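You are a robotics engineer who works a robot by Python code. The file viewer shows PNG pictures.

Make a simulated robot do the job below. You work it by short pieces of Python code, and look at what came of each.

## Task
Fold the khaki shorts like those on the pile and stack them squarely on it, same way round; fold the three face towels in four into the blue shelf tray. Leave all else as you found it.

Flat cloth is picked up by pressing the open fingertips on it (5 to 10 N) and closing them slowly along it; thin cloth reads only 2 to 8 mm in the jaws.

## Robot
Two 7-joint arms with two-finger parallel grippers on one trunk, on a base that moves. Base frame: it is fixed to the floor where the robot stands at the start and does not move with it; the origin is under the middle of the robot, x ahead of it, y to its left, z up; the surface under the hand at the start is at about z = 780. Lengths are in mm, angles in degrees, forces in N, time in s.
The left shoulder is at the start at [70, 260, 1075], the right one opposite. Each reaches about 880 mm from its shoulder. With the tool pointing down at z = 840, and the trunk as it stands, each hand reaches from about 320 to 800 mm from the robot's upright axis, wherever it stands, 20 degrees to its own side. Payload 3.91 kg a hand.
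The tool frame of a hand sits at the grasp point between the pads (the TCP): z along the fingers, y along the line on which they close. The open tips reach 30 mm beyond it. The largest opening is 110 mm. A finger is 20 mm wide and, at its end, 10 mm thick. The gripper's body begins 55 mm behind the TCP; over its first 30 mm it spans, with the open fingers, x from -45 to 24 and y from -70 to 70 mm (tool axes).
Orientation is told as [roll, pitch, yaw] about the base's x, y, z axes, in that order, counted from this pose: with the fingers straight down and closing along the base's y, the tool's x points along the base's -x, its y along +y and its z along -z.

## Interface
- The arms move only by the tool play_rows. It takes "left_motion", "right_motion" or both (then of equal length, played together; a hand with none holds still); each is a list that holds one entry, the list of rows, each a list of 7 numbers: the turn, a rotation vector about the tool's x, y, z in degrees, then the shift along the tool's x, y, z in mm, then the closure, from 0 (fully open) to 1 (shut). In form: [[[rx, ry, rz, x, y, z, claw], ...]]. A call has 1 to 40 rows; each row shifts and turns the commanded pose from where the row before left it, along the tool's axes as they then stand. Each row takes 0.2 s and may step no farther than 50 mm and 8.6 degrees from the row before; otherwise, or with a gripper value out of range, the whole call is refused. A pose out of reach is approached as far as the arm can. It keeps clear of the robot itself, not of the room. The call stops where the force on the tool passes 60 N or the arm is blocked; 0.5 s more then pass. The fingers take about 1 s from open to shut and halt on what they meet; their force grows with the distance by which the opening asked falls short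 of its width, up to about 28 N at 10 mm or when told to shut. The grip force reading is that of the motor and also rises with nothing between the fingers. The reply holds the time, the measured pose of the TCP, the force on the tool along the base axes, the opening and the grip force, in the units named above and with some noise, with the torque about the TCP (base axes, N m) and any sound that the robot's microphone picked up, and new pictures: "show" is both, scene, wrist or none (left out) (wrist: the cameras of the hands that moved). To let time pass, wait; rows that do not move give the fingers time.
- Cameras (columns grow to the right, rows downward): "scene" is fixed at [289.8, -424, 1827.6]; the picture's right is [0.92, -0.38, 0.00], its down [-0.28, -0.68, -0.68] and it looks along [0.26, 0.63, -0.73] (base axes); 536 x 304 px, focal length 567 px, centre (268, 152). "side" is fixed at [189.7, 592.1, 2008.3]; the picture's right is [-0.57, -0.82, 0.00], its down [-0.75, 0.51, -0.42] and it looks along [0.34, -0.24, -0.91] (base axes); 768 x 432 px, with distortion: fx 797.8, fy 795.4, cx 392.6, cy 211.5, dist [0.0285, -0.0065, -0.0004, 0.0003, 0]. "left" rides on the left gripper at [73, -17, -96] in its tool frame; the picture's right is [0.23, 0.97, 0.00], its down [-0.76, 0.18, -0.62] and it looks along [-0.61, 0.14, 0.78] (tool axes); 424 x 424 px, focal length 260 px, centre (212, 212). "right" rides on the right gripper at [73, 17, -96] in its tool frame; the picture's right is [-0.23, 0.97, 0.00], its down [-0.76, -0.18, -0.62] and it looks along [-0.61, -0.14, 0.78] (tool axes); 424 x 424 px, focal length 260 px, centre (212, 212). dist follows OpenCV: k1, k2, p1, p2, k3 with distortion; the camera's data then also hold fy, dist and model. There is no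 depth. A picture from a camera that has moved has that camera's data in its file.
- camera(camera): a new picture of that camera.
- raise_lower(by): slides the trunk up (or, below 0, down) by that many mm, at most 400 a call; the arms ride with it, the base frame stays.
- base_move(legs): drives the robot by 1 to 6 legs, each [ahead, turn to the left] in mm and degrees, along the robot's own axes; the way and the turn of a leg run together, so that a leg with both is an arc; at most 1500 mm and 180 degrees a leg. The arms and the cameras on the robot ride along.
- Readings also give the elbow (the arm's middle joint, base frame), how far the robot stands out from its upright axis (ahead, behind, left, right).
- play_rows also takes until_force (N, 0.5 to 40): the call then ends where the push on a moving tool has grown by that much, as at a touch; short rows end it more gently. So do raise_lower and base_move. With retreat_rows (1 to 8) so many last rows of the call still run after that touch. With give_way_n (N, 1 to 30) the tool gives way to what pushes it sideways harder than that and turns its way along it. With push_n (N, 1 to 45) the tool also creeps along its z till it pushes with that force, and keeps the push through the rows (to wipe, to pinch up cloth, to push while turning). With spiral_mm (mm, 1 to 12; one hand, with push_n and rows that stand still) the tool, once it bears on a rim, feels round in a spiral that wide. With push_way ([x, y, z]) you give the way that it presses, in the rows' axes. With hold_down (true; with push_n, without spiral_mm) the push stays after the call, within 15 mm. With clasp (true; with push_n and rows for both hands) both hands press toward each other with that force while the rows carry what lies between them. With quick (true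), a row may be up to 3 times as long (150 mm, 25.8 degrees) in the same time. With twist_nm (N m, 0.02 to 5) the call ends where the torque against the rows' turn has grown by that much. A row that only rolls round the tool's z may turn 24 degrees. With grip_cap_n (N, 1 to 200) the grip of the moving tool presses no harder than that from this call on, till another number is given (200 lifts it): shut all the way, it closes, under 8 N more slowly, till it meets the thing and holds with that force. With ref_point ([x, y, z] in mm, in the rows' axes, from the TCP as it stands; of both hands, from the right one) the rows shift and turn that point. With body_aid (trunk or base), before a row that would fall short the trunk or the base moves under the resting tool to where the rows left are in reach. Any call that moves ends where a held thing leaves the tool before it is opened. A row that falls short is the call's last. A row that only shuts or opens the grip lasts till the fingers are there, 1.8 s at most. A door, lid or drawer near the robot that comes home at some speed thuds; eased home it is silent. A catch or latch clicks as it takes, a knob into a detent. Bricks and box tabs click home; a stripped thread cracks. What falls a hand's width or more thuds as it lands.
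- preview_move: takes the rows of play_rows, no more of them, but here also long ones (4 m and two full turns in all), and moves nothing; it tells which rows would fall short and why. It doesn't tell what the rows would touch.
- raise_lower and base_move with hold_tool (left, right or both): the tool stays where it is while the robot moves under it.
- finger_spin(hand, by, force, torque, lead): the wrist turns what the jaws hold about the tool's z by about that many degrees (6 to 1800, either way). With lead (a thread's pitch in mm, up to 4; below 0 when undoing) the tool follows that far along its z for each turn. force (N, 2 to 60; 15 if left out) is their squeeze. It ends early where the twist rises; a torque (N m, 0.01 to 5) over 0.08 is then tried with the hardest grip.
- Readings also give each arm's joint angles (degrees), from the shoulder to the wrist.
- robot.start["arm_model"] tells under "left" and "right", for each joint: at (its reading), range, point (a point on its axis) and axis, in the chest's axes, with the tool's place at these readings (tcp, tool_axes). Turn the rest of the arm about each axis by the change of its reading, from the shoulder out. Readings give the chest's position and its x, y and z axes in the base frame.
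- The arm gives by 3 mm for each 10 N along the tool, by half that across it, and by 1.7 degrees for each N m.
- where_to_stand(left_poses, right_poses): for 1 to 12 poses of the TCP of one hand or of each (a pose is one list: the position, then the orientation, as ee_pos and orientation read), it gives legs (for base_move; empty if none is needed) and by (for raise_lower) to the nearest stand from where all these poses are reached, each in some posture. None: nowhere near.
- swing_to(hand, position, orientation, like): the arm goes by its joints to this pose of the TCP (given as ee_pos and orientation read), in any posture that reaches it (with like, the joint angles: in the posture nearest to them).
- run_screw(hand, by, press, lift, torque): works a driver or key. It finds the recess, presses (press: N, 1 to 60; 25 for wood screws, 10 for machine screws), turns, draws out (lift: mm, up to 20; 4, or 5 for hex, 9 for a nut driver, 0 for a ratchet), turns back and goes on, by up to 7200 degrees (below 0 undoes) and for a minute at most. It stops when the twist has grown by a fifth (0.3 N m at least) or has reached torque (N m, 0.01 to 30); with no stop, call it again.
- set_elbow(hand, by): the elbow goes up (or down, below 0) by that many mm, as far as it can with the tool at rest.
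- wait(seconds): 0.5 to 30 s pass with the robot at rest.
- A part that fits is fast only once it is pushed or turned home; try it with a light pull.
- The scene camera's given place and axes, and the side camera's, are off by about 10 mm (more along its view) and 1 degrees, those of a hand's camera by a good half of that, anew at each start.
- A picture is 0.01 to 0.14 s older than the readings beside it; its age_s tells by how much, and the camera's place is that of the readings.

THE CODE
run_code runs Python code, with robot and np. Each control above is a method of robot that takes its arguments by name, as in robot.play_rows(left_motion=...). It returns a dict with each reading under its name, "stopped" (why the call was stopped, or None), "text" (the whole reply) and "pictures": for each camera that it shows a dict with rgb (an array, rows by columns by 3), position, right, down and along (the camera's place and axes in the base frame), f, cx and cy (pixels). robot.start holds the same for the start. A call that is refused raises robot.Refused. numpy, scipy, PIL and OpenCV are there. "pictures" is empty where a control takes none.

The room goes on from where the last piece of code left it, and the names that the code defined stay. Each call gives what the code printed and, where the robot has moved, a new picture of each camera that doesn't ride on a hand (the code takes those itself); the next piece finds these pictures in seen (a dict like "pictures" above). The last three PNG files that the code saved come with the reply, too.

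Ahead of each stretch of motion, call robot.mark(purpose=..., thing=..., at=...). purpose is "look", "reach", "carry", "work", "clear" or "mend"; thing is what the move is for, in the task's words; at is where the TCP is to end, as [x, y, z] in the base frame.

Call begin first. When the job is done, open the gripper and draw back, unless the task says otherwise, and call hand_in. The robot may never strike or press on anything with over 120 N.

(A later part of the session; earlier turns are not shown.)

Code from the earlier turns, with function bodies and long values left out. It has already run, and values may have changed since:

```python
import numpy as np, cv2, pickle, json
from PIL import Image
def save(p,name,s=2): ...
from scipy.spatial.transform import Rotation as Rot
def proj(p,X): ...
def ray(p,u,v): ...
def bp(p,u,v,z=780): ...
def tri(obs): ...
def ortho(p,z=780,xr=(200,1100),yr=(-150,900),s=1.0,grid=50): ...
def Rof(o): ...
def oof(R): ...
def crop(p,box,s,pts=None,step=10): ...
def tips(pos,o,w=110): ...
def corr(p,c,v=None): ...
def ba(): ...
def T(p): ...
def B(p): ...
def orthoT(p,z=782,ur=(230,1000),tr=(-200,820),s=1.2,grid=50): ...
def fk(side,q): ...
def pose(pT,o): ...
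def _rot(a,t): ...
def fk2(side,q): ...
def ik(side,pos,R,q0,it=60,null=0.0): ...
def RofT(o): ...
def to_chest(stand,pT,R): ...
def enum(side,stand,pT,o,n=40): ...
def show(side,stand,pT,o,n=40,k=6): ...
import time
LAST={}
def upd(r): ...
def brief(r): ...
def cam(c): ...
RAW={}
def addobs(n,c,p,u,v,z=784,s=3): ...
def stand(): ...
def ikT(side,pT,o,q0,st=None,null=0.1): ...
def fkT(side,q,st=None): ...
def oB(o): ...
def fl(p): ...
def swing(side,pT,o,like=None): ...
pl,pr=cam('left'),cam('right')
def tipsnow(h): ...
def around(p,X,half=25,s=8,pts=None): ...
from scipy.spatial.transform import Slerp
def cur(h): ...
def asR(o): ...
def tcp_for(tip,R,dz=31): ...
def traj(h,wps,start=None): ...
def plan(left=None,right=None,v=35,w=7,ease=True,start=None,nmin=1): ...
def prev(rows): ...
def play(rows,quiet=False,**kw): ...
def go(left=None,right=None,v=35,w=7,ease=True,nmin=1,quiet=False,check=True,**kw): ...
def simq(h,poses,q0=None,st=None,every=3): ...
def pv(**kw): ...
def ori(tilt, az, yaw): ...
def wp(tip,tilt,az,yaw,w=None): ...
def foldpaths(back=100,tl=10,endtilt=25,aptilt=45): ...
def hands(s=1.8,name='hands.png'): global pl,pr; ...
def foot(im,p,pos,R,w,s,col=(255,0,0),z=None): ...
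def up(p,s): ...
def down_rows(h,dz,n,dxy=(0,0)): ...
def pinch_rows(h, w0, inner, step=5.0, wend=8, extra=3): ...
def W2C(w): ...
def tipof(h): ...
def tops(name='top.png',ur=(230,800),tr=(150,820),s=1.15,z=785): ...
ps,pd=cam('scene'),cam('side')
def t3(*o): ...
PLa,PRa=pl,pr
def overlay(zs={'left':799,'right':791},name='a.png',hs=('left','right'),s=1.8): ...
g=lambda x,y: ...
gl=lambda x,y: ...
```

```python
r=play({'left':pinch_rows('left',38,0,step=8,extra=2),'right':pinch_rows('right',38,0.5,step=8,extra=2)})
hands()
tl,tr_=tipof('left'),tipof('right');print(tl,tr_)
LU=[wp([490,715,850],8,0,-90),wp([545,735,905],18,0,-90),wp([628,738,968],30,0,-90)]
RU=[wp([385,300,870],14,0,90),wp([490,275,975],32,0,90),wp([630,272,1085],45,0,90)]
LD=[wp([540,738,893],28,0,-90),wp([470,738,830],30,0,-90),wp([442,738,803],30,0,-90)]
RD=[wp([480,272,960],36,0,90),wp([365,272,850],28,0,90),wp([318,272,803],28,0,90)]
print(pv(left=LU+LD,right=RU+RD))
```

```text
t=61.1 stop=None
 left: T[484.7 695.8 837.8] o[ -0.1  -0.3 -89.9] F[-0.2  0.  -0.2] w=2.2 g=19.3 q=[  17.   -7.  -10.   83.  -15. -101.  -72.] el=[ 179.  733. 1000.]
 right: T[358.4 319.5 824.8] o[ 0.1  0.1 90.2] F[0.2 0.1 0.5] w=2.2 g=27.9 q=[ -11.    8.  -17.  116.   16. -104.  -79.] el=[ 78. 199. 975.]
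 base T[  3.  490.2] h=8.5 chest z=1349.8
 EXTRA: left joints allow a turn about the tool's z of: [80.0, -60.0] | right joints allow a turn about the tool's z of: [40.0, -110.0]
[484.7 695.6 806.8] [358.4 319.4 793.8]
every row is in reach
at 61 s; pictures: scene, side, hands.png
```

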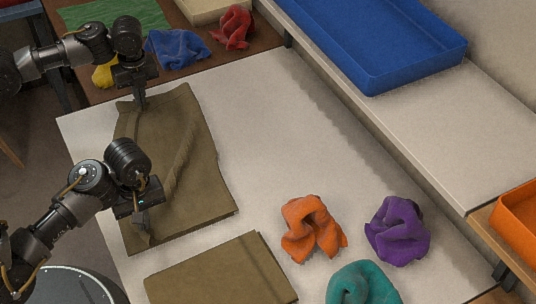

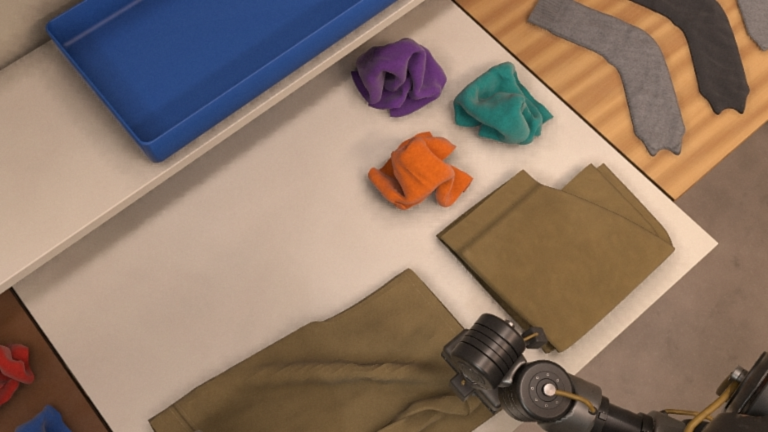

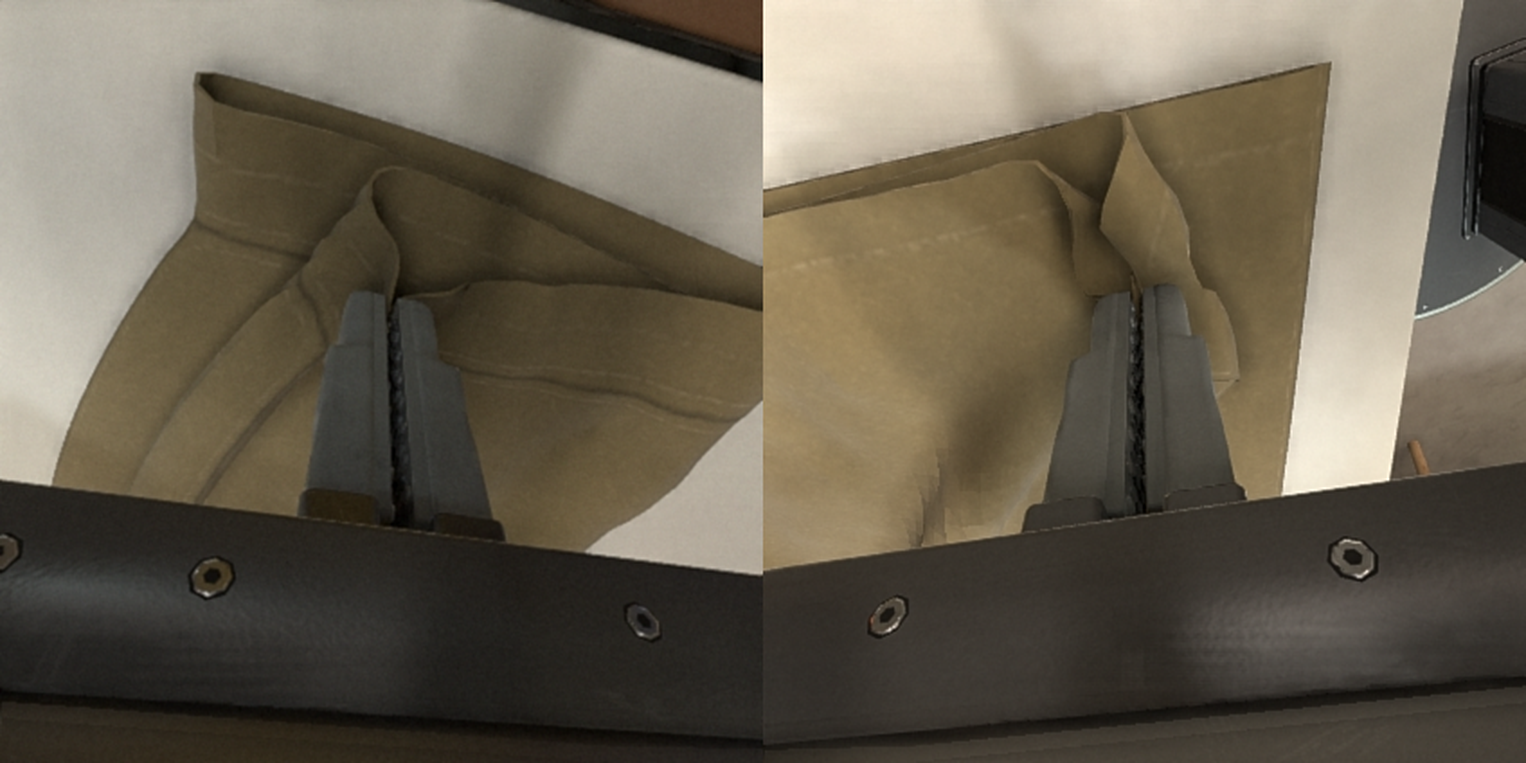

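```python
robot.mark(purpose='mend',thing='khaki shorts, lay the top leg again',at=fl(B([305,272,830])))
r=go(left=LU,right=RU,v=35)
hands();tops()
```

```text
t=64.4 stop=None
 left: T[612.6 737.6 995.1] o[ 30.    0.1 -90.1] F[ 0.  -1.7 -0.4] w=2.1 g=19.2 q=[ 28.  -4.  -7.  93. -17. -91. -74.] el=[ 238.  758. 1030.]
 right: T[ 608.   271.2 1107. ] o[-44.7   0.   90.1] F[ 0.2  2.1 -0.6] w=2.1 g=28.0 q=[  21.   14.  -10.  125.   17. -101.  -86.] el=[ 283.  181. 1017.]
 base T[  3.  490.2] h=8.5 chest z=1350.4
 EXTRA: left joints allow a turn about the tool's z of: [160.0, -330.0] | right joints allow a turn about the tool's z of: [260.0, -90.0]
at 66 s; pictures: scene, side, hands.png, top.png
```

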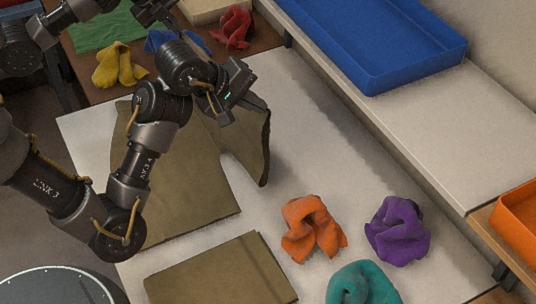

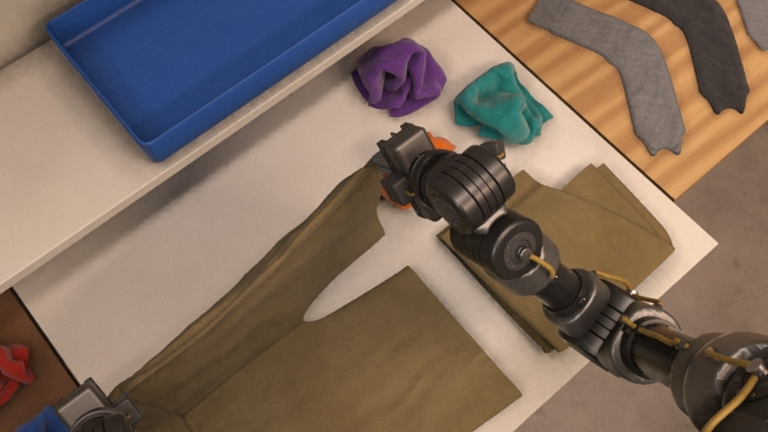

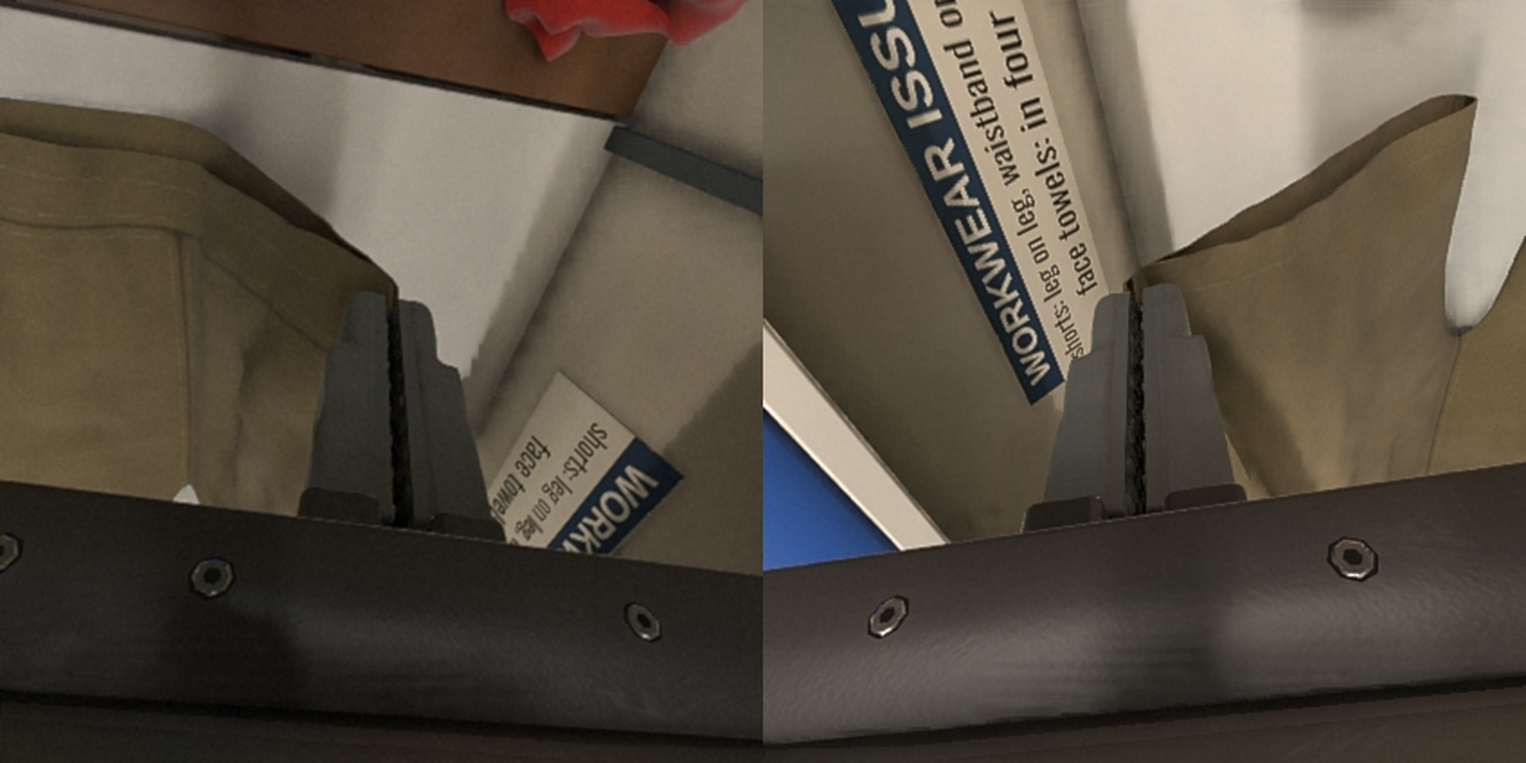

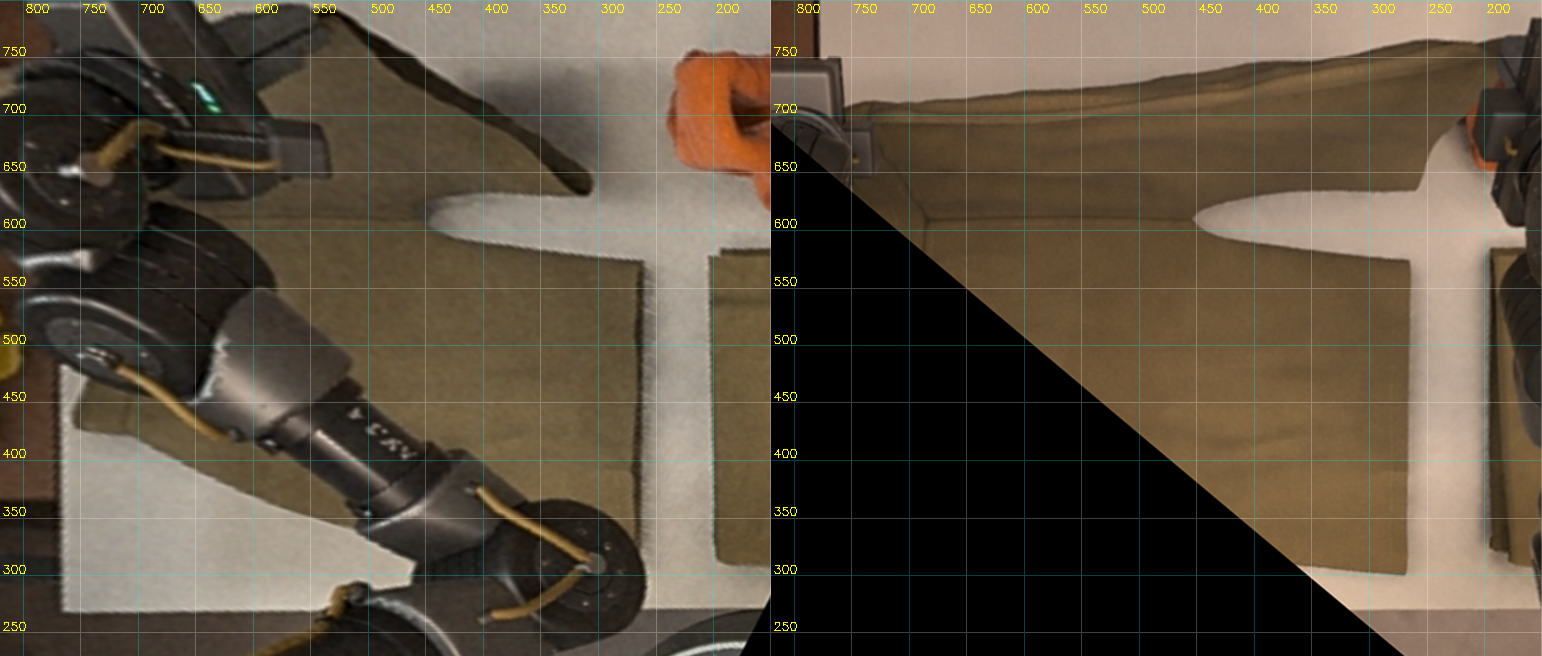

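```python
LD=[wp([540,738,895],28,0,-90),wp([470,738,832],30,0,-90),wp([440,737,804],30,0,-90)]
RD=[wp([480,272,962],36,0,90),wp([365,272,850],28,0,90),wp([318,272,802],28,0,90)]
r=go(left=LD,right=RD,v=30)
hands();tops()
```

```text
t=70.3 stop=None
 left: T[424.  736.2 830.4] o[ 30.1   0.1 -90. ] F[-0.3 -0.7 -0.1] w=2.1 g=18.4 q=[ -2.  14. -25. 107.  -4. -70. -66.] el=[ 34. 836. 979.]
 right: T[305.6 273.4 827.9] o[-28.2  -0.1  89.8] F[1.4 1.3 0.3] w=2.1 g=28.1 q=[  36.   38. -100.  125.  -84.  -88.  100.] el=[ 320.   63. 1090.]
 base T[  3.  490.2] h=8.5 chest z=1350.3
 EXTRA: left joints allow a turn about the tool's z of: [240.0, -80.0] | right joints allow a turn about the tool's z of: [80.0, -270.0]
at 70 s; pictures: scene, side, hands.png, top.png
```

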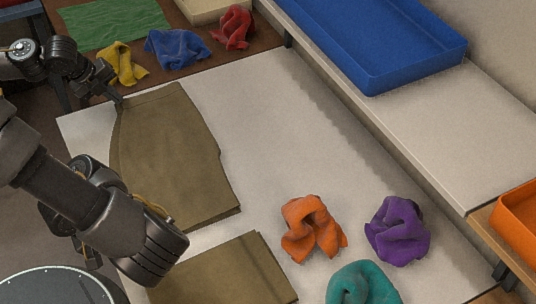

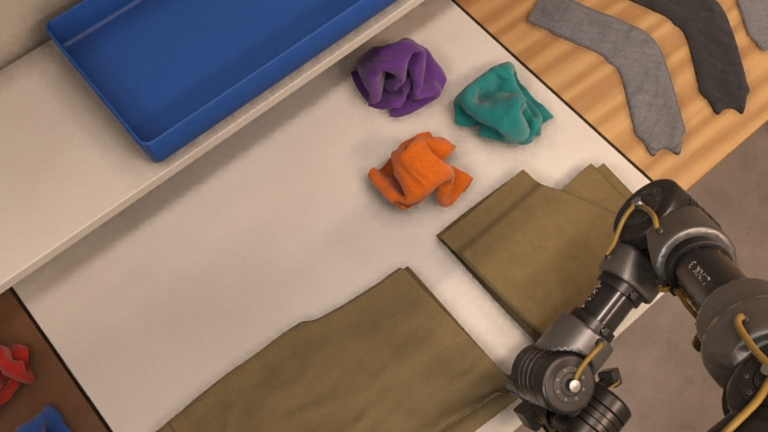

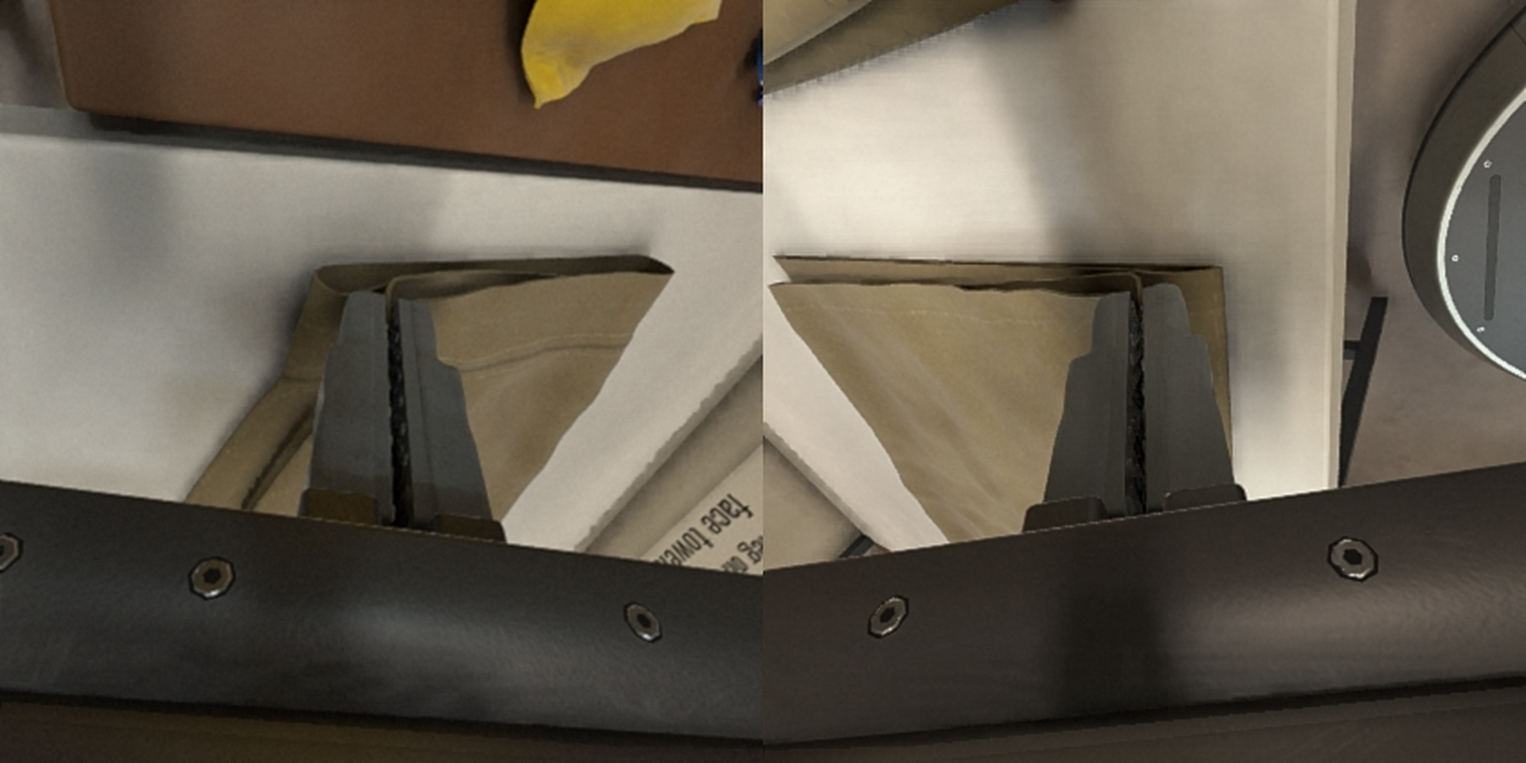

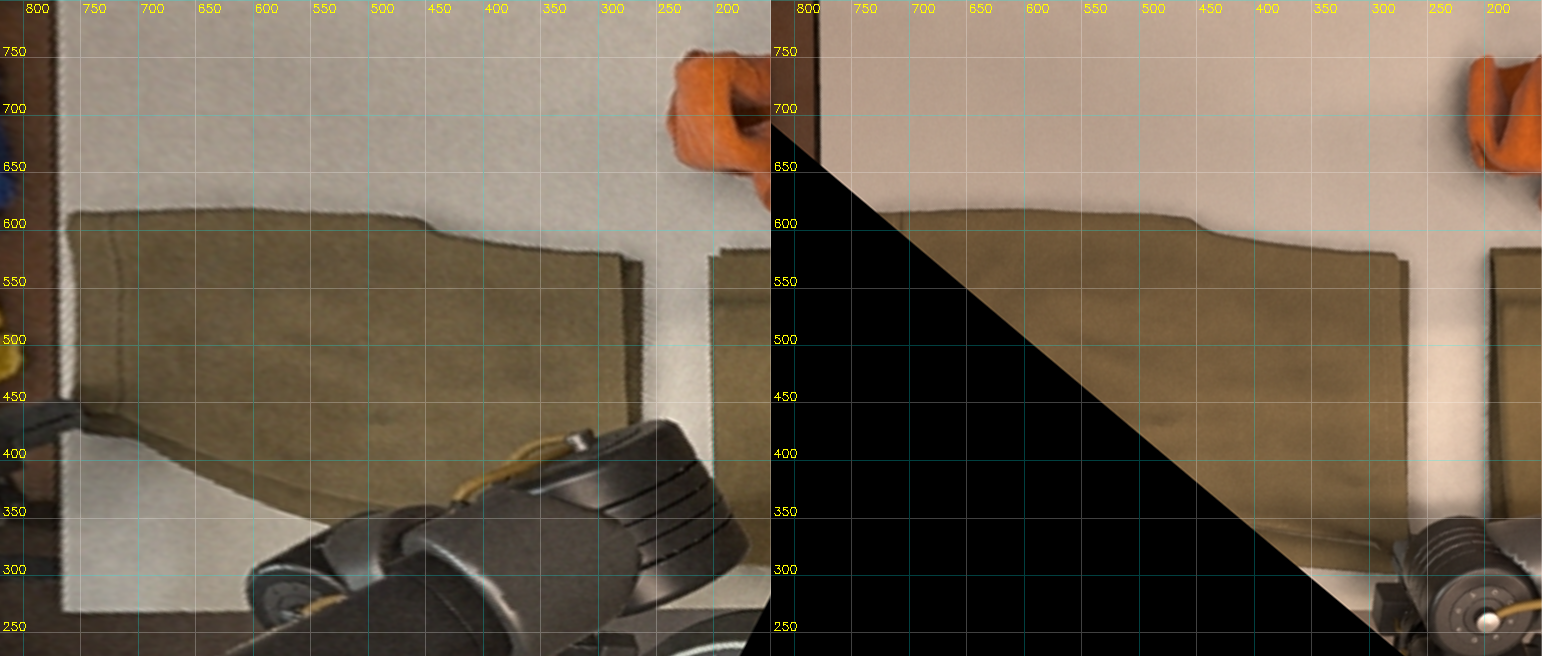

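```python
robot.mark(purpose='clear',thing='khaki shorts',at=fl(B([320,280,900])))
tl,tr_=tipof('left'),tipof('right')
LL=[wp(tl+[-3,0,-1],30,0,-90,16),wp(tl+[-22,0,-2],30,0,-90,22),wp(tl+[-32,0,10],28,0,-90,30),wp(tl+[-25,0,60],20,0,-90,50)]
RR=[wp(tr_+[-3,0,-2],28,0,90,16),wp(tr_+[-22,0,-4],24,0,90,22),wp(tr_+[-30,0,10],18,0,90,30),wp(tr_+[0,10,60],10,0,80,50)]
print(pv(left=LL,right=RR))
r=go(left=LL,right=RR,v=15)
hands();tops()
```

```text
right hand would fall short: row 3, 4 (row 3: the arm can't take that pose from this posture; short by 5.0 mm and 2.0 degrees; another posture of the arm reaches the last pose)
t=74.9 stop=None
 left: T[404.  736.3 893.1] o[ 19.8  -0.  -89.7] F[-0.3  0.2 -0.2] w=48.8 g=0.0 q=[ -3.  -2.  -6. 117. -18. -95. -75.] el=[ 49. 745. 971.]
 right: T[313.5 284.  890.6] o[-9.8 -1.8 80.1] F[-0.1  0.4  0.3] w=48.6 g=0.0 q=[  24.   45.  -97.  136.   76. -100.  -53.] el=[ 262.   22. 1083.]
 base T[  3.  490.2] h=8.5 chest z=1350.2
 EXTRA: left joints allow a turn about the tool's z of: [90.0, -280.0] | right joints allow a turn about the tool's z of: [220.0, -120.0]
at 75 s; pictures: scene, side, hands.png, top.png
```

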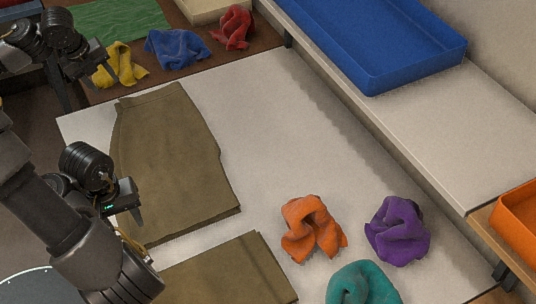

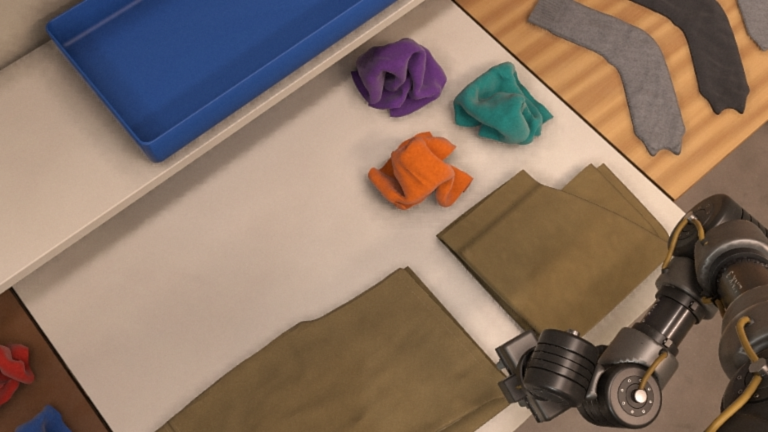

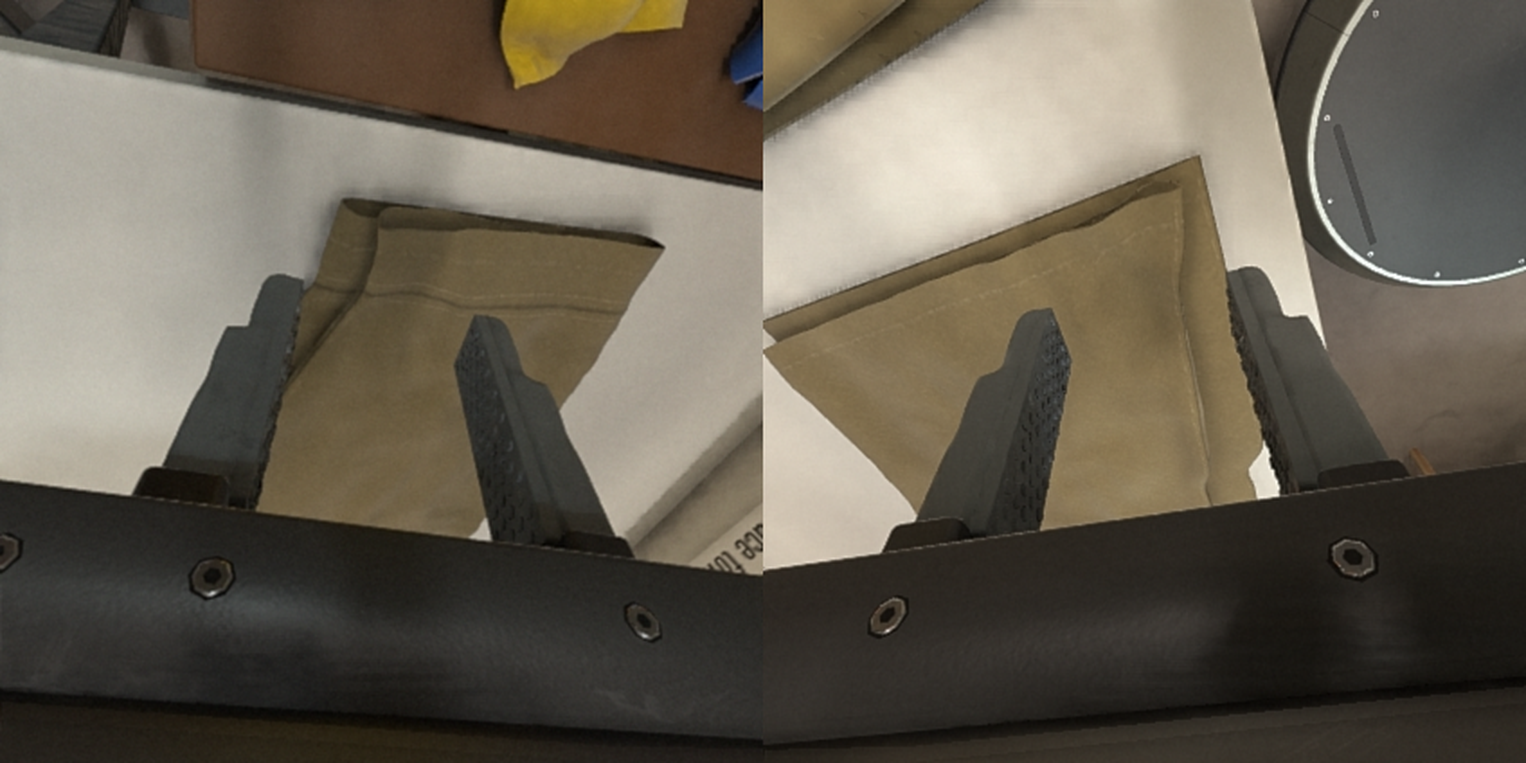

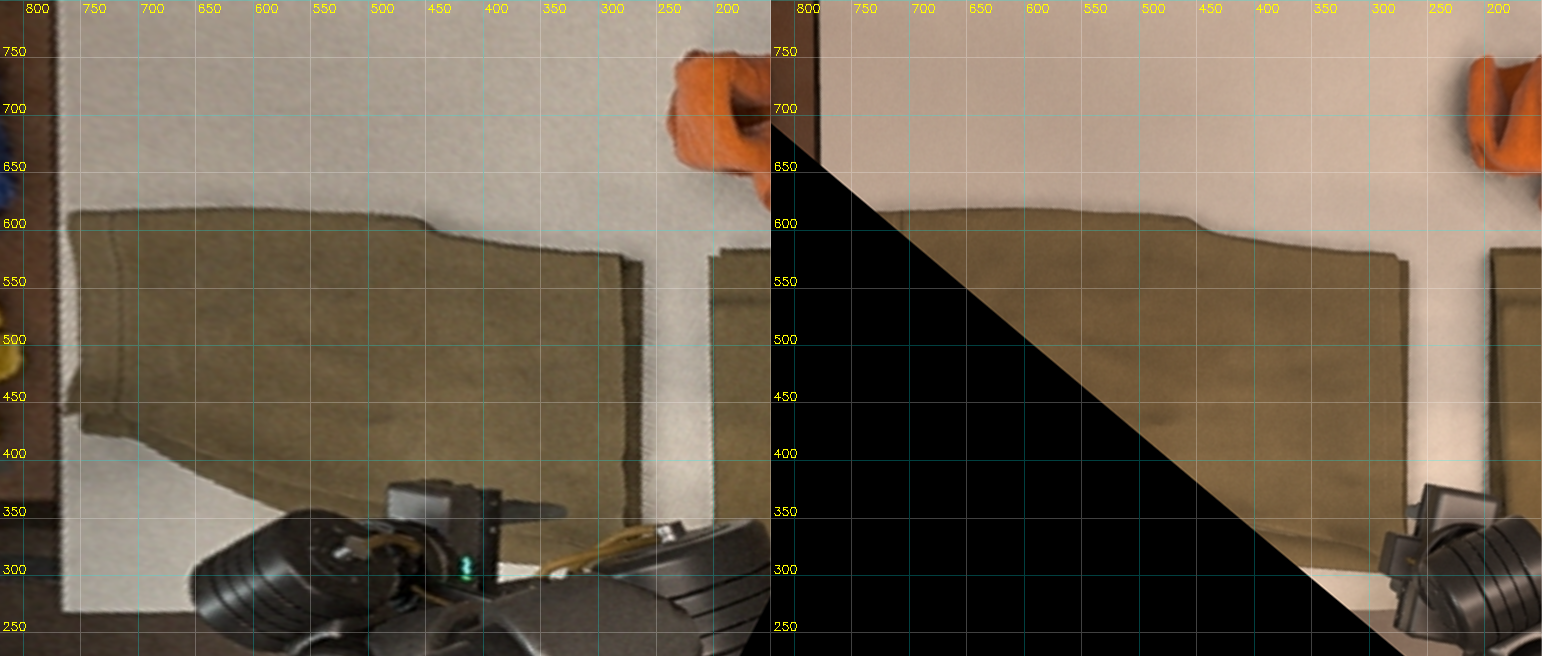

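```python
Image.fromarray(orthoT(pl,790,(380,680),(600,800),3,grid=50)).save('a.png')
print('lower near',T(bp(pl,*gl(343,197),787)),'upper near',T(bp(pl,*gl(379,208),800)),'far',T(bp(pl,*gl(664,246),792)))
t3((pl,*gl(664,246)),(cam('scene'),179,81));t3((pl,*gl(379,208)),(cam('scene'),118.5,97));t3((pl,*gl(343,197)),(cam('scene'),114.5,102))
def xf(w,st_from,st_to=None):
    # pose wanted at stand st_from, expressed for the robot standing at st_to
    st_to=st_to or stand();p,R,_=to_chest(st_from,w[0],asR(w[1]));Rz=Rot.from_euler('z',st_to[2],degrees=True).as_matrix()
    return (Rz@p+[st_to[0],st_to[1],st_to[3]],Rz@R,*w[2:])
for hd in(20,25):
  st=(56,505,hd,1280)
  for ny,nt in((-45,0),(-45,15),(-30,0),(135,0),(135,10)):
    for fy in(-135,):
      N=wp([443,730,781],nt,-45,ny,70);F=wp([598,731,781],0,0,fy,70)
      N1=wp([443,730,840],nt,-45,ny,70);F1=wp([598,731,840],0,0,fy,70)
      print(hd,ny,nt,fy,pv(left=[xf(wp([560,790,870],5,0,-100),st),xf(F1,st),xf(F,st)],right=[xf(wp([430,560,870],10,40,(ny+90)/2),st),xf(N1,st),xf(N,st)]))
```

```text
lower near [421.7 746.3 787. ] upper near [432.9 748.1 800. ] far [620.3 741.  792. ]
[612.6 743.7 798.4] [array([ 1.2, -0. ]), array([-0.1,  0.4])]
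[436.1 749.2 802.7] [array([5.7, 0.4]), array([-1.2,  1. ])]
[423.2 748.  791.8] [array([4.2, 0.4]), array([-0.9,  0.7])]
20 -45 0 -135 left hand would fall short: row 22, 23, 24 (row 22: the arm would meet the robot's body; short by 8.0 mm and 1.0 degrees; another posture of the arm reaches the last pose)
right hand would fall short: row 4, 5, 6, 7, 8, 9, 10, 11, 12, 13, 14, 15, 16, 17, 18, 19, 20, 21 (row 4: the arm would meet the robot's body; short by 22.0 mm and 7.0 degrees; the last pose is in reach with the trunk moved by -100.0 mm)
20 -45 15 -135 left hand would fall short: row 22, 23, 24 (row 22: the arm would meet the robot's body; short by 8.0 mm and 1.0 degrees; another posture of the arm reaches the last pose)
right hand would fall short: row 4, 5, 6, 7, 8, 9, 10, 11, 12, 13, 14, 15, 16, 17, 18, 19, 20, 21 (row 4: the arm would meet the robot's body; short by 22.0 mm and 7.0 degrees; the last pose is in reach with the trunk moved by -250.0 mm)
20 -30 0 -135 left hand would fall short: row 20, 21, 22 (row 20: the arm would meet the robot's body; short by 8.0 mm and 1.0 degrees; another posture of the arm reaches the last pose)
right hand would fall short: row 4, 5, 6, 7, 8, 9, 10, 11, 12, 13, 14, 15, 16, 17, 18, 19 (row 4: the arm would meet the robot's body; short by 24.0 mm and 7.0 degrees; the last pose is in reach with the trunk moved by -150.0 mm)
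20 135 0 -135 left hand would fall short: row 13, 14, 15 (row 13: the arm would meet the robot's body; short by 7.0 mm and 1.0 degrees; another posture of the arm reaches the last pose)
right hand would fall short: row 4, 5, 6, 7, 8, 9, 10, 11, 12 (row 4: the arm would meet the robot's body; short by 22.0 mm and 2.0 degrees; another posture of the arm reaches the last pose)
20 135 10 -135 left hand would fall short: row 13, 14, 15 (row 13: the arm would meet the robot's body; short by 7.0 mm and 1.0 degrees; another posture of the arm reaches the last pose)
right hand would fall short: row 4, 5, 6, 7, 8, 9, 10, 11, 12 (row 4: the arm would meet the robot's body; short by 22.0 mm and 2.0 degrees; another posture of the arm reaches the last pose)
25 -45 0 -135 left hand would fall short: row 18, 19, 20, 21, 22, 23, 24, 25 (row 18: the arm would meet the robot's body; short by 8.0 mm and 3.0 degrees; another posture of the arm reaches the last pose)
right hand would fall short: row 4, 5, 6, 7, 8, 9, 10, 11, 12, 13, 14, 15, 16, 17, 18, 19, 20, 21, 22 (row 4: the arm would meet the robot's body; short by 8.0 mm and 3.0 degrees; another posture of the arm reaches the last pose)
25 -45 15 -135 left hand would fall short: row 18, 19, 20, 21, 22, 23, 24, 25 (row 18: the arm would meet the robot's body; short by 8.0 mm and 3.0 degrees; another posture of the arm reaches the last pose)
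right hand would fall short: row 4, 5, 6, 7, 8, 9, 10, 11, 12, 13, 14, 15, 16, 17, 18, 19, 20, 21, 22 (row 4: the arm would meet the robot's body; short by 6.0 mm and 2.0 degrees; another posture of the arm reaches the last pose)
25 -30 0 -135 left hand would fall short: row 16, 17, 18, 19, 20, 21, 22 (row 16: the arm would meet the robot's body; short by 8.0 mm and 4.0 degrees; another posture of the arm reaches the last pose)
right hand would fall short: row 4, 5, 6, 7, 8, 9, 10, 11, 12, 13, 14, 15, 16, 17, 18, 19, 20 (row 4: the arm would meet the robot's body; short by 9.0 mm and 3.0 degrees; the last pose is in reach with the trunk moved by -100.0 mm)
25 135 0 -135 left hand would fall short: row 10, 11, 13, 14, 15 (row 10: the arm would meet the robot's body; short by 16.0 mm and 6.0 degrees; another posture of the arm reaches the last pose)
right hand would fall short: row 4, 5, 6, 7, 8, 9, 10, 11, 12 (row 4: the arm would meet the robot's body; short by 14.0 mm and 1.0 degrees; another posture of the arm reaches the last pose)
25 135 10 -135 left hand would fall short: row 10, 11, 13, 14, 15 (row 10: the arm would meet the robot's body; short by 15.0 mm and 6.0 degrees; another posture of the arm reaches the last pose)
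right hand would fall short: row 4, 5, 6, 7, 8, 9, 10, 11, 12 (row 4: the arm would meet the robot's body; short by 14.0 mm and 1.0 degrees; another posture of the arm reaches the last pose)
at 75 s; pictures: scene, side, a.png
```

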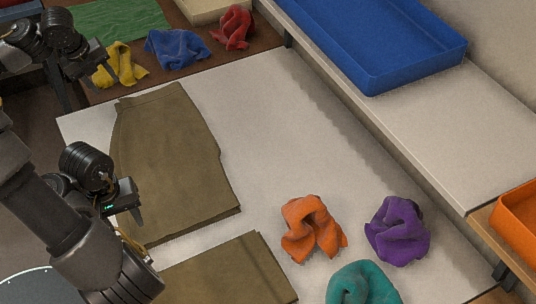

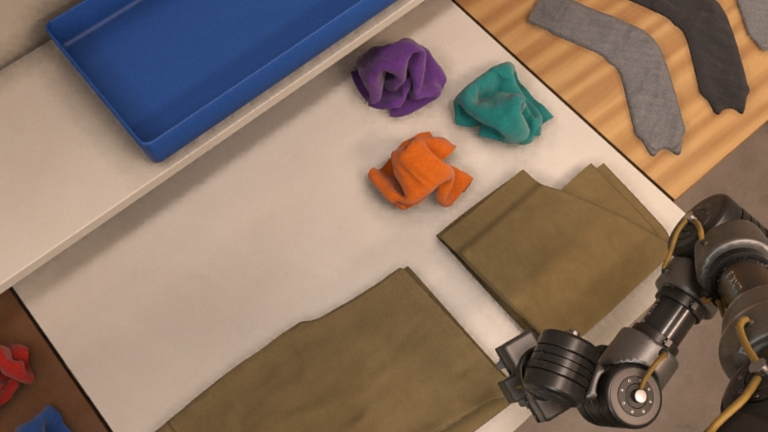

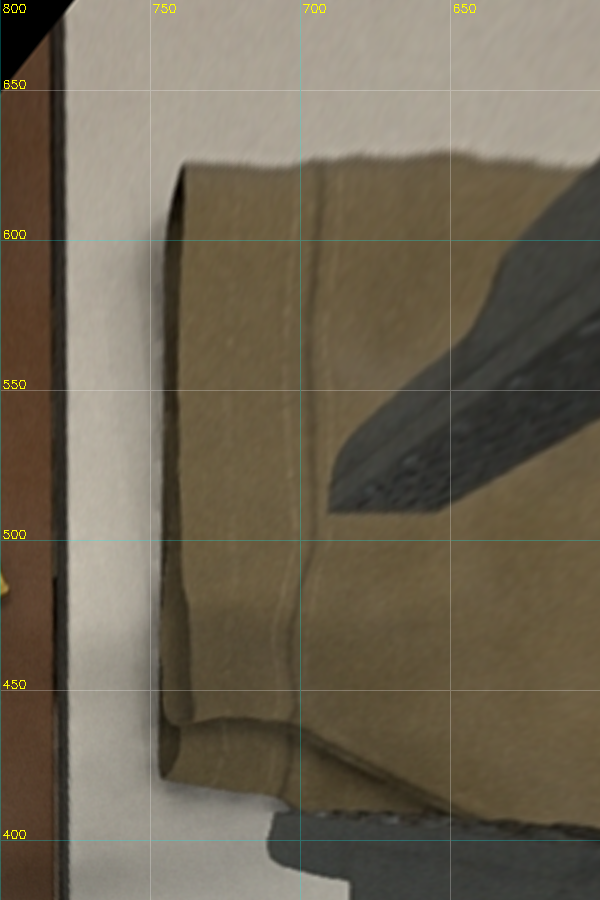

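```python
def longrow(h,pT,R,c=0.5):
    p0,R0=cur(h);return [*map(float,np.degrees(Rot.from_matrix(R0.T@R).as_rotvec())),*map(float,R0.T@(np.array(pT)-p0)),c]
def anyposture(h,st,pT,R):
    w=xf((np.array(pT,float),R),st);t=robot.preview_move(**{h+'_motion':[[longrow(h,w[0],w[1])]]})['text']
    return 'D' if 'every row' in t else ('P' if 'another posture' in t else '.')
t0=time.time()
for zt in(1075,1180,1280):
  for x in(400,550):
    print(zt,x,''.join(anyposture('left',(0,0,0,zt),[x,y,812],Rof([0,0,-90])) for y in range(50,-351,-50)))
print(time.time()-t0)
def P6(w): return fl(B(w[0]))+oB(w[1])
Lp=[wp([598,731,781],0,0,-135),wp([598,478,1000],0,0,-100),wp([598,225,805],0,0,-60)]
Rp=[wp([443,730,781],0,0,135),wp([443,478,1000],0,0,100),wp([443,225,805],0,0,60)]
print(robot.where_to_stand(left_poses=[P6(w) for w in Lp],right_poses=[P6(w) for w in Rp])['text'])
```

```text
1075 400 PPPPP....
1075 550 PPPP.....
1180 400 PPPPP....
1180 550 PPP......
1280 400 DDDP.....
1280 550 DPP......
12.052939891815186
legs: None
by: None
at 75 s; pictures: scene, side
```

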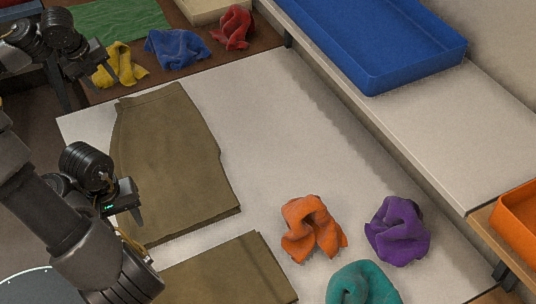

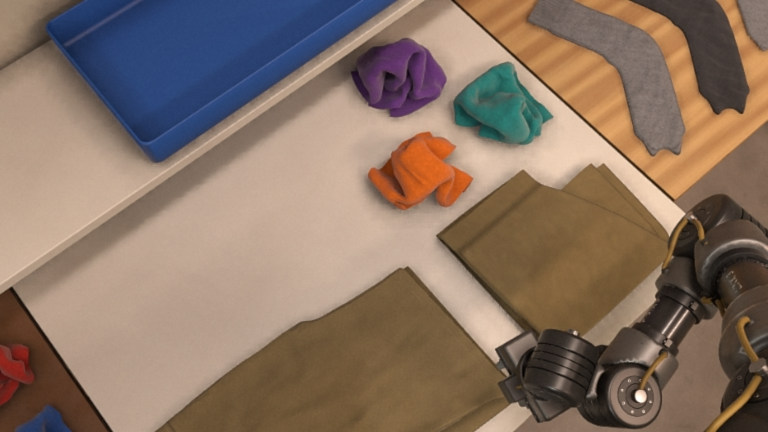

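```python
def chestgap(side,q):
    t,R,P_,A_=fk2(side,q);a=P_[1];b=P_[3];g=1e9
    for s in np.linspace(0.22,1,14):
        x=a+(b-a)*s;d=np.maximum(np.abs(x-[0,0,-35])-[135,174,140],0);g=min(g,np.linalg.norm(d))
    return g
for q in([45,-12,-2,50,0,0,0],[39,-16,12,68,0,0,0],[4,-8,-5,121,0,0,0]): print(q,chestgap('left',q))
def family(side,st,w,n=60,k=8):
    out=enum(side,st,w[0],w[1],n);print(side,st,np.round(w[0]),len(out))
    for i in sorted(set(np.linspace(0,len(out)-1,k).round().astype(int))) if out else []:
        q,P_=out[i];print('   q',q.round(),'el',P_[3].round(),'w1',P_[4].round(),'gap %.0f'%chestgap(side,q))
for zt in(1200,1280):
    st=(56,505,24,zt)
    family('left',st,wp([598,731,781],0,0,-135));family('right',st,wp([443,730,781],0,0,-40))
```

```text
[45, -12, -2, 50, 0, 0, 0] 65.23308500854807
[39, -16, 12, 68, 0, 0, 0] 56.688531930744624
[4, -8, -5, 121, 0, 0, 0] 59.98681048902183
left (56, 505, 24, 1200) [598. 731. 812.] 19
   q [  39.  -19.  -20.   64.   -4. -107. -128.] el [293. 751. 943.] w1 [524. 740. 980.] gap 45
   q [  45.  -19.  -37.   54.   53. -107. -172.] el [313. 749. 968.] w1 [539. 686. 979.] gap 45
   q [  48.  -22.  -37.   45.   70. -106.  172.] el [328. 736. 990.] w1 [553. 671. 981.] gap 42
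   q [ 79. -13. -96.  38. -79.  -4. -18.] el [ 384.  813. 1126.] w1 [ 600.  735. 1079.] gap 63
   q [  81.  -13. -103.   41.  -76.    2.  -15.] el [ 385.  814. 1134.] w1 [ 596.  728. 1080.] gap 63
   q [  86.  -13. -118.   48.  -66.   15.   -4.] el [ 389.  814. 1159.] w1 [ 585.  716. 1077.] gap 63
   q [  92.  -15. -135.   55.  -51.   26.   10.] el [ 392.  806. 1190.] w1 [ 570.  712. 1072.] gap 61
   q [  96.  -18. -147.   59.  -37.   31.   21.] el [ 393.  793. 1211.] w1 [ 561.  715. 1068.] gap 58
right (56, 505, 24, 1200) [443. 730. 812.] 10
   q [  80.   -8. -101.   82.  -79.   -9. -116.] el [ 525.  518. 1128.] w1 [ 454.  735. 1079.] gap 70
   q [  81.   -8. -103.   83.  -77.   -7. -115.] el [ 526.  519. 1135.] w1 [ 452.  734. 1079.] gap 70
   q [  88.  -10. -114.   85.  -67.   -0. -110.] el [ 523.  530. 1172.] w1 [ 444.  730. 1080.] gap 68
   q [  95.  -14. -126.   88.  -53.    6. -104.] el [ 509.  548. 1215.] w1 [ 436.  725. 1079.] gap 63
   q [  97.  -16. -130.   89.  -49.    8. -101.] el [ 502.  555. 1227.] w1 [ 434.  723. 1079.] gap 61
   q [ 105.  -22. -143.   91.  -31.   13.  -93.] el [ 469.  580. 1264.] w1 [ 431.  717. 1078.] gap 51
   q [ 105.  -23. -144.   91.  -30.   13.  -92.] el [ 465.  583. 1266.] w1 [ 431.  717. 1077.] gap 49
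   q [ 105.  -23. -144.   91.  -30.   13.  -92.] el [ 465.  583. 1266.] w1 [ 431.  717. 1077.] gap 49
left (56, 505, 24, 1280) [598. 731. 812.] 26
   q [  38.  -18.  -22.   51.    2.  -93. -132.] el [ 288.  751. 1018.] w1 [520. 734. 998.] gap 45
   q [ 43. -16. -17.  44. -38. -89. -98.] el [ 304.  775. 1036.] w1 [ 536.  778. 1003.] gap 54
   q [  41.  -23.  -24.   44.   40.  -89. -166.] el [ 303.  725. 1038.] w1 [ 532.  691. 1003.] gap 37
   q [ 68. -23. 117.   2.  65.  33. 119.] el [ 364.  792. 1134.] w1 [ 587.  772. 1067.] gap 58
   q [ 68. -23. 117.   2.  65.  33. 119.] el [ 364.  792. 1134.] w1 [ 587.  772. 1067.] gap 58
   q [ 68. -23. 117.   2.  65.  33. 119.] el [ 364.  792. 1134.] w1 [ 587.  772. 1067.] gap 58
   q [  76.  -20. -129.   30.  -59.   21.   -8.] el [ 379.  770. 1175.] w1 [ 581.  709. 1075.] gap 52
   q [  82.  -20. -147.   43.  -42.   30.   12.] el [ 386.  777. 1204.] w1 [ 566.  710. 1069.] gap 55
right (56, 505, 24, 1280) [443. 730. 812.] 24
   q [  20.  -14.  -41.   82.   10. -106.   97.] el [312. 454. 946.] w1 [402. 668. 980.] gap 31
   q [  18.  -21.  -18.   78.  -48. -108.  134.] el [290. 485. 957.] w1 [449. 657. 978.] gap 11
   q [  29.  -13.  -61.   74.   65. -111.   60.] el [352. 472. 968.] w1 [375. 705. 974.] gap 42
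   q [  29.  -13.  -62.   73.   69. -112.   58.] el [355. 475. 971.] w1 [374. 708. 973.] gap 42
   q [  64.   -8.  -91.   68.  -82.  -25. -131.] el [ 496.  506. 1115.] w1 [ 475.  735. 1072.] gap 69
   q [  79.  -12. -120.   75.  -60.   -4. -116.] el [ 506.  537. 1196.] w1 [ 447.  732. 1079.] gap 64
   q [  92.  -23. -146.   80.  -33.   10.  -98.] el [ 472.  584. 1264.] w1 [ 433.  721. 1078.] gap 51
   q [  92.  -23. -146.   80.  -33.   10.  -98.] el [ 472.  584. 1264.] w1 [ 433.  721. 1078.] gap 51
at 75 s; pictures: none, as the robot has not moved
```

```python
def spheres(side,q,st):
    Rz=Rot.from_euler('z',st[2],degrees=True).as_matrix();o=np.array([st[0],st[1],st[3]])
    t,R,P_,A_=fk2(side,q);S=[]
    for s in np.linspace(.3,1,6): S.append((P_[1]+(P_[3]-P_[1])*s,58))
    for s in np.linspace(.15,.85,5): S.append((P_[3]+(P_[4]-P_[3])*s,45))
    for d in(-22,22): S+=[(P_[4]+A_[4]*d,52),(P_[5]+A_[5]*d,52)]
    S.append((t-R[:,2]*130,42))
    for y in(-50,-17,17,50):
        for x in(-25,4): S.append((t+R@[x,y,-75],24))
    S.append((t+R@[75,17 if side=='right' else -17,-100],24))
    for y in(-25,25):
        for z in(-30,0,22): S.append((t+R@[0,y,z],12))
    return np.array([Rz@a+o for a,_ in S]),np.array([b for _,b in S])
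def armgap(ql,qr,st):
    a,ra=spheres('left',ql,st);b,rb=spheres('right',qr,st)
    D=np.linalg.norm(a[:,None]-b[None],axis=2)-ra[:,None]-rb[None];i,j=np.unravel_index(D.argmin(),D.shape);return D.min(),i,j
def simseq(seq,ql,qr,n=4,null=0.1):
    # seq: list of (stand, Lpose, Rpose)
    for (s0,L0,R0_),(s1,L1,R1_) in zip([seq[0]]+seq[:-1],seq):
        for a in np.linspace(0,1,n+1)[1:]:
            st=tuple(np.array(s0)*(1-a)+np.array(s1)*a);out=[]
            for side,w0,w1,q in(('left',L0,L1,ql),('right',R0_,R1_,qr)):
                R=Slerp([0,1],Rot.from_matrix([asR(w0[1]),asR(w1[1])]))(a).as_matrix()
                out.append(ikT(side,np.array(w0[0])*(1-a)+np.array(w1[0])*a,R,q,st,null=null))
            ql,qr=out[0][0],out[1][0]
            if a in(.5,1) and not(a==.5 and s0==s1 and L0 is L1):
                g=armgap(ql,qr,st);print('h%.0f'%st[2],'L',ql.round(),'e%.0f c%.0f'%(out[0][1],chestgap('left',ql)),'R',qr.round(),'e%.0f c%.0f'%(out[1][1],chestgap('right',qr)),'gap %.0f'%g[0],g[1:])
    return ql,qr
ZT=1120
def S(h): return (56,505,h,ZT)
QA=np.array([100,5,-125,75,-55,10,0.])
for fy,ny in((-90,-40),(90,-40)):
    print('yaws',fy,ny)
    seq=[(S(15),wp([603,728,783],30,-90,fy),wp([443,730,781],0,0,ny)),
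     (S(15),wp([601,545,970],25,-90,fy),wp([443,520,985],15,60,ny-35)),
     (S(0),wp([591,403,970],25,-105,fy-15),wp([434,419,985],15,45,ny-50)),
     (S(-22),wp([591,403,970],25,-105,fy-15),wp([434,419,985],15,45,ny-50)),
     (S(-22),wp([600,228,812],10,70,fy),wp([443,228,812],30,45,ny-90))]
    best=[]
    for side,w in(('left',seq[0][1]),('right',seq[0][2])):
        c=[ikT(side,w[0],w[1],QA+[0,0,0,0,0,0,a],S(15)) for a in(-120,0,120)];c=[x for x in c if x[1]<1];best.append(c[0][0] if c else QA)
    simseq(seq,*best)
```

```text
yaws -90 -40
h15 L [  87.   20. -101.   72.  -59.   24.   42.] e0 c109 R [  99.  -20. -112.   82.  -67.   12. -113.] e0 c53 gap 11 (np.int64(16), np.int64(22))
h15 L [ 96.  12. -96.  78. -64.  23.  57.] e0 c98 R [ 110.    1. -101.  117.  -68.    6.  -81.] e0 c82 gap 27 (np.int64(16), np.int64(22))
h15 L [107.  -1. -95.  72. -66.  29.  67.] e0 c79 R [125.  21. -95. 139. -66.  12. -57.] e0 c110 gap 47 (np.int64(16), np.int64(23))
h8 L [108.  -0. -97.  75. -64.  30.  70.] e0 c80 R [127.  21. -97. 140. -63.  12. -56.] e0 c109 gap 45 (np.int64(16), np.int64(23))
h0 L [109.  -1. -99.  74. -62.  31.  70.] e0 c80 R [128.  21. -98. 139. -62.  12. -57.] e0 c109 gap 46 (np.int64(16), np.int64(23))
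h-11 L [108.  16. -97.  90. -62.  25.  79.] e0 c103 R [126.  11. -98. 129. -60.  13. -68.] e0 c96 gap 46 (np.int64(16), np.int64(23))
h-22 L [110.  32. -97. 104. -63.  20.  87.] e0 c124 R [124.   1. -97. 118. -58.  15. -79.] e0 c82 gap 46 (np.int64(16), np.int64(23))
h-22 L [ 107.    5. -108.   82.  -68.   18.   93.] e0 c89 R [ 110.   19. -105.  128.  -54.   -4.  -73.] e0 c108 gap 44 (np.int64(16), np.int64(23))
h-22 L [ 108.  -23. -147.   58.  -42.   44.  113.] e39 c49 R [  94.   39. -108.  126.  -46.  -15.  -82.] e0 c134 gap 60 (np.int64(16), np.int64(24))
yaws 90 -40
h15 L [  92.   19. -112.   75.  -47.   29. -131.] e0 c109 R [  99.  -20. -112.   82.  -67.   12. -113.] e0 c53 gap 17 (np.int64(23), np.int64(22))
h15 L [ 100.   12. -105.   80.  -54.   27. -118.] e0 c98 R [ 110.    1. -101.  117.  -68.    6.  -81.] e0 c82 gap 39 (np.int64(23), np.int64(23))
h15 L [ 110.   -1. -101.   74.  -59.   33. -109.] e0 c79 R [125.  21. -95. 139. -66.  12. -57.] e0 c110 gap 62 (np.int64(23), np.int64(23))
h8 L [ 110.   -0. -101.   76.  -58.   32. -107.] e0 c80 R [127.  21. -97. 140. -63.  12. -56.] e0 c109 gap 60 (np.int64(23), np.int64(23))
h0 L [ 111.   -1. -102.   75.  -58.   33. -108.] e0 c80 R [128.  21. -98. 139. -62.  12. -57.] e0 c109 gap 60 (np.int64(23), np.int64(23))
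h-11 L [ 110.   16. -100.   91.  -59.   26. -100.] e0 c103 R [126.  11. -98. 129. -60.  13. -68.] e0 c96 gap 60 (np.int64(23), np.int64(23))
h-22 L [ 111.   32. -100.  104.  -61.   21.  -93.] e0 c124 R [124.   1. -97. 118. -58.  15. -79.] e0 c82 gap 60 (np.int64(23), np.int64(23))
h-22 L [ 108.    5. -110.   82.  -67.   19.  -86.] e0 c88 R [ 110.   19. -105.  128.  -54.   -4.  -73.] e0 c108 gap 55 (np.int64(23), np.int64(23))
h-22 L [ 108.  -23. -147.   58.  -42.   44.  -67.] e39 c49 R [  94.   39. -108.  126.  -46.  -15.  -82.] e0 c134 gap 61 (np.int64(23), np.int64(24))
at 75 s; pictures: none, as the robot has not moved
```

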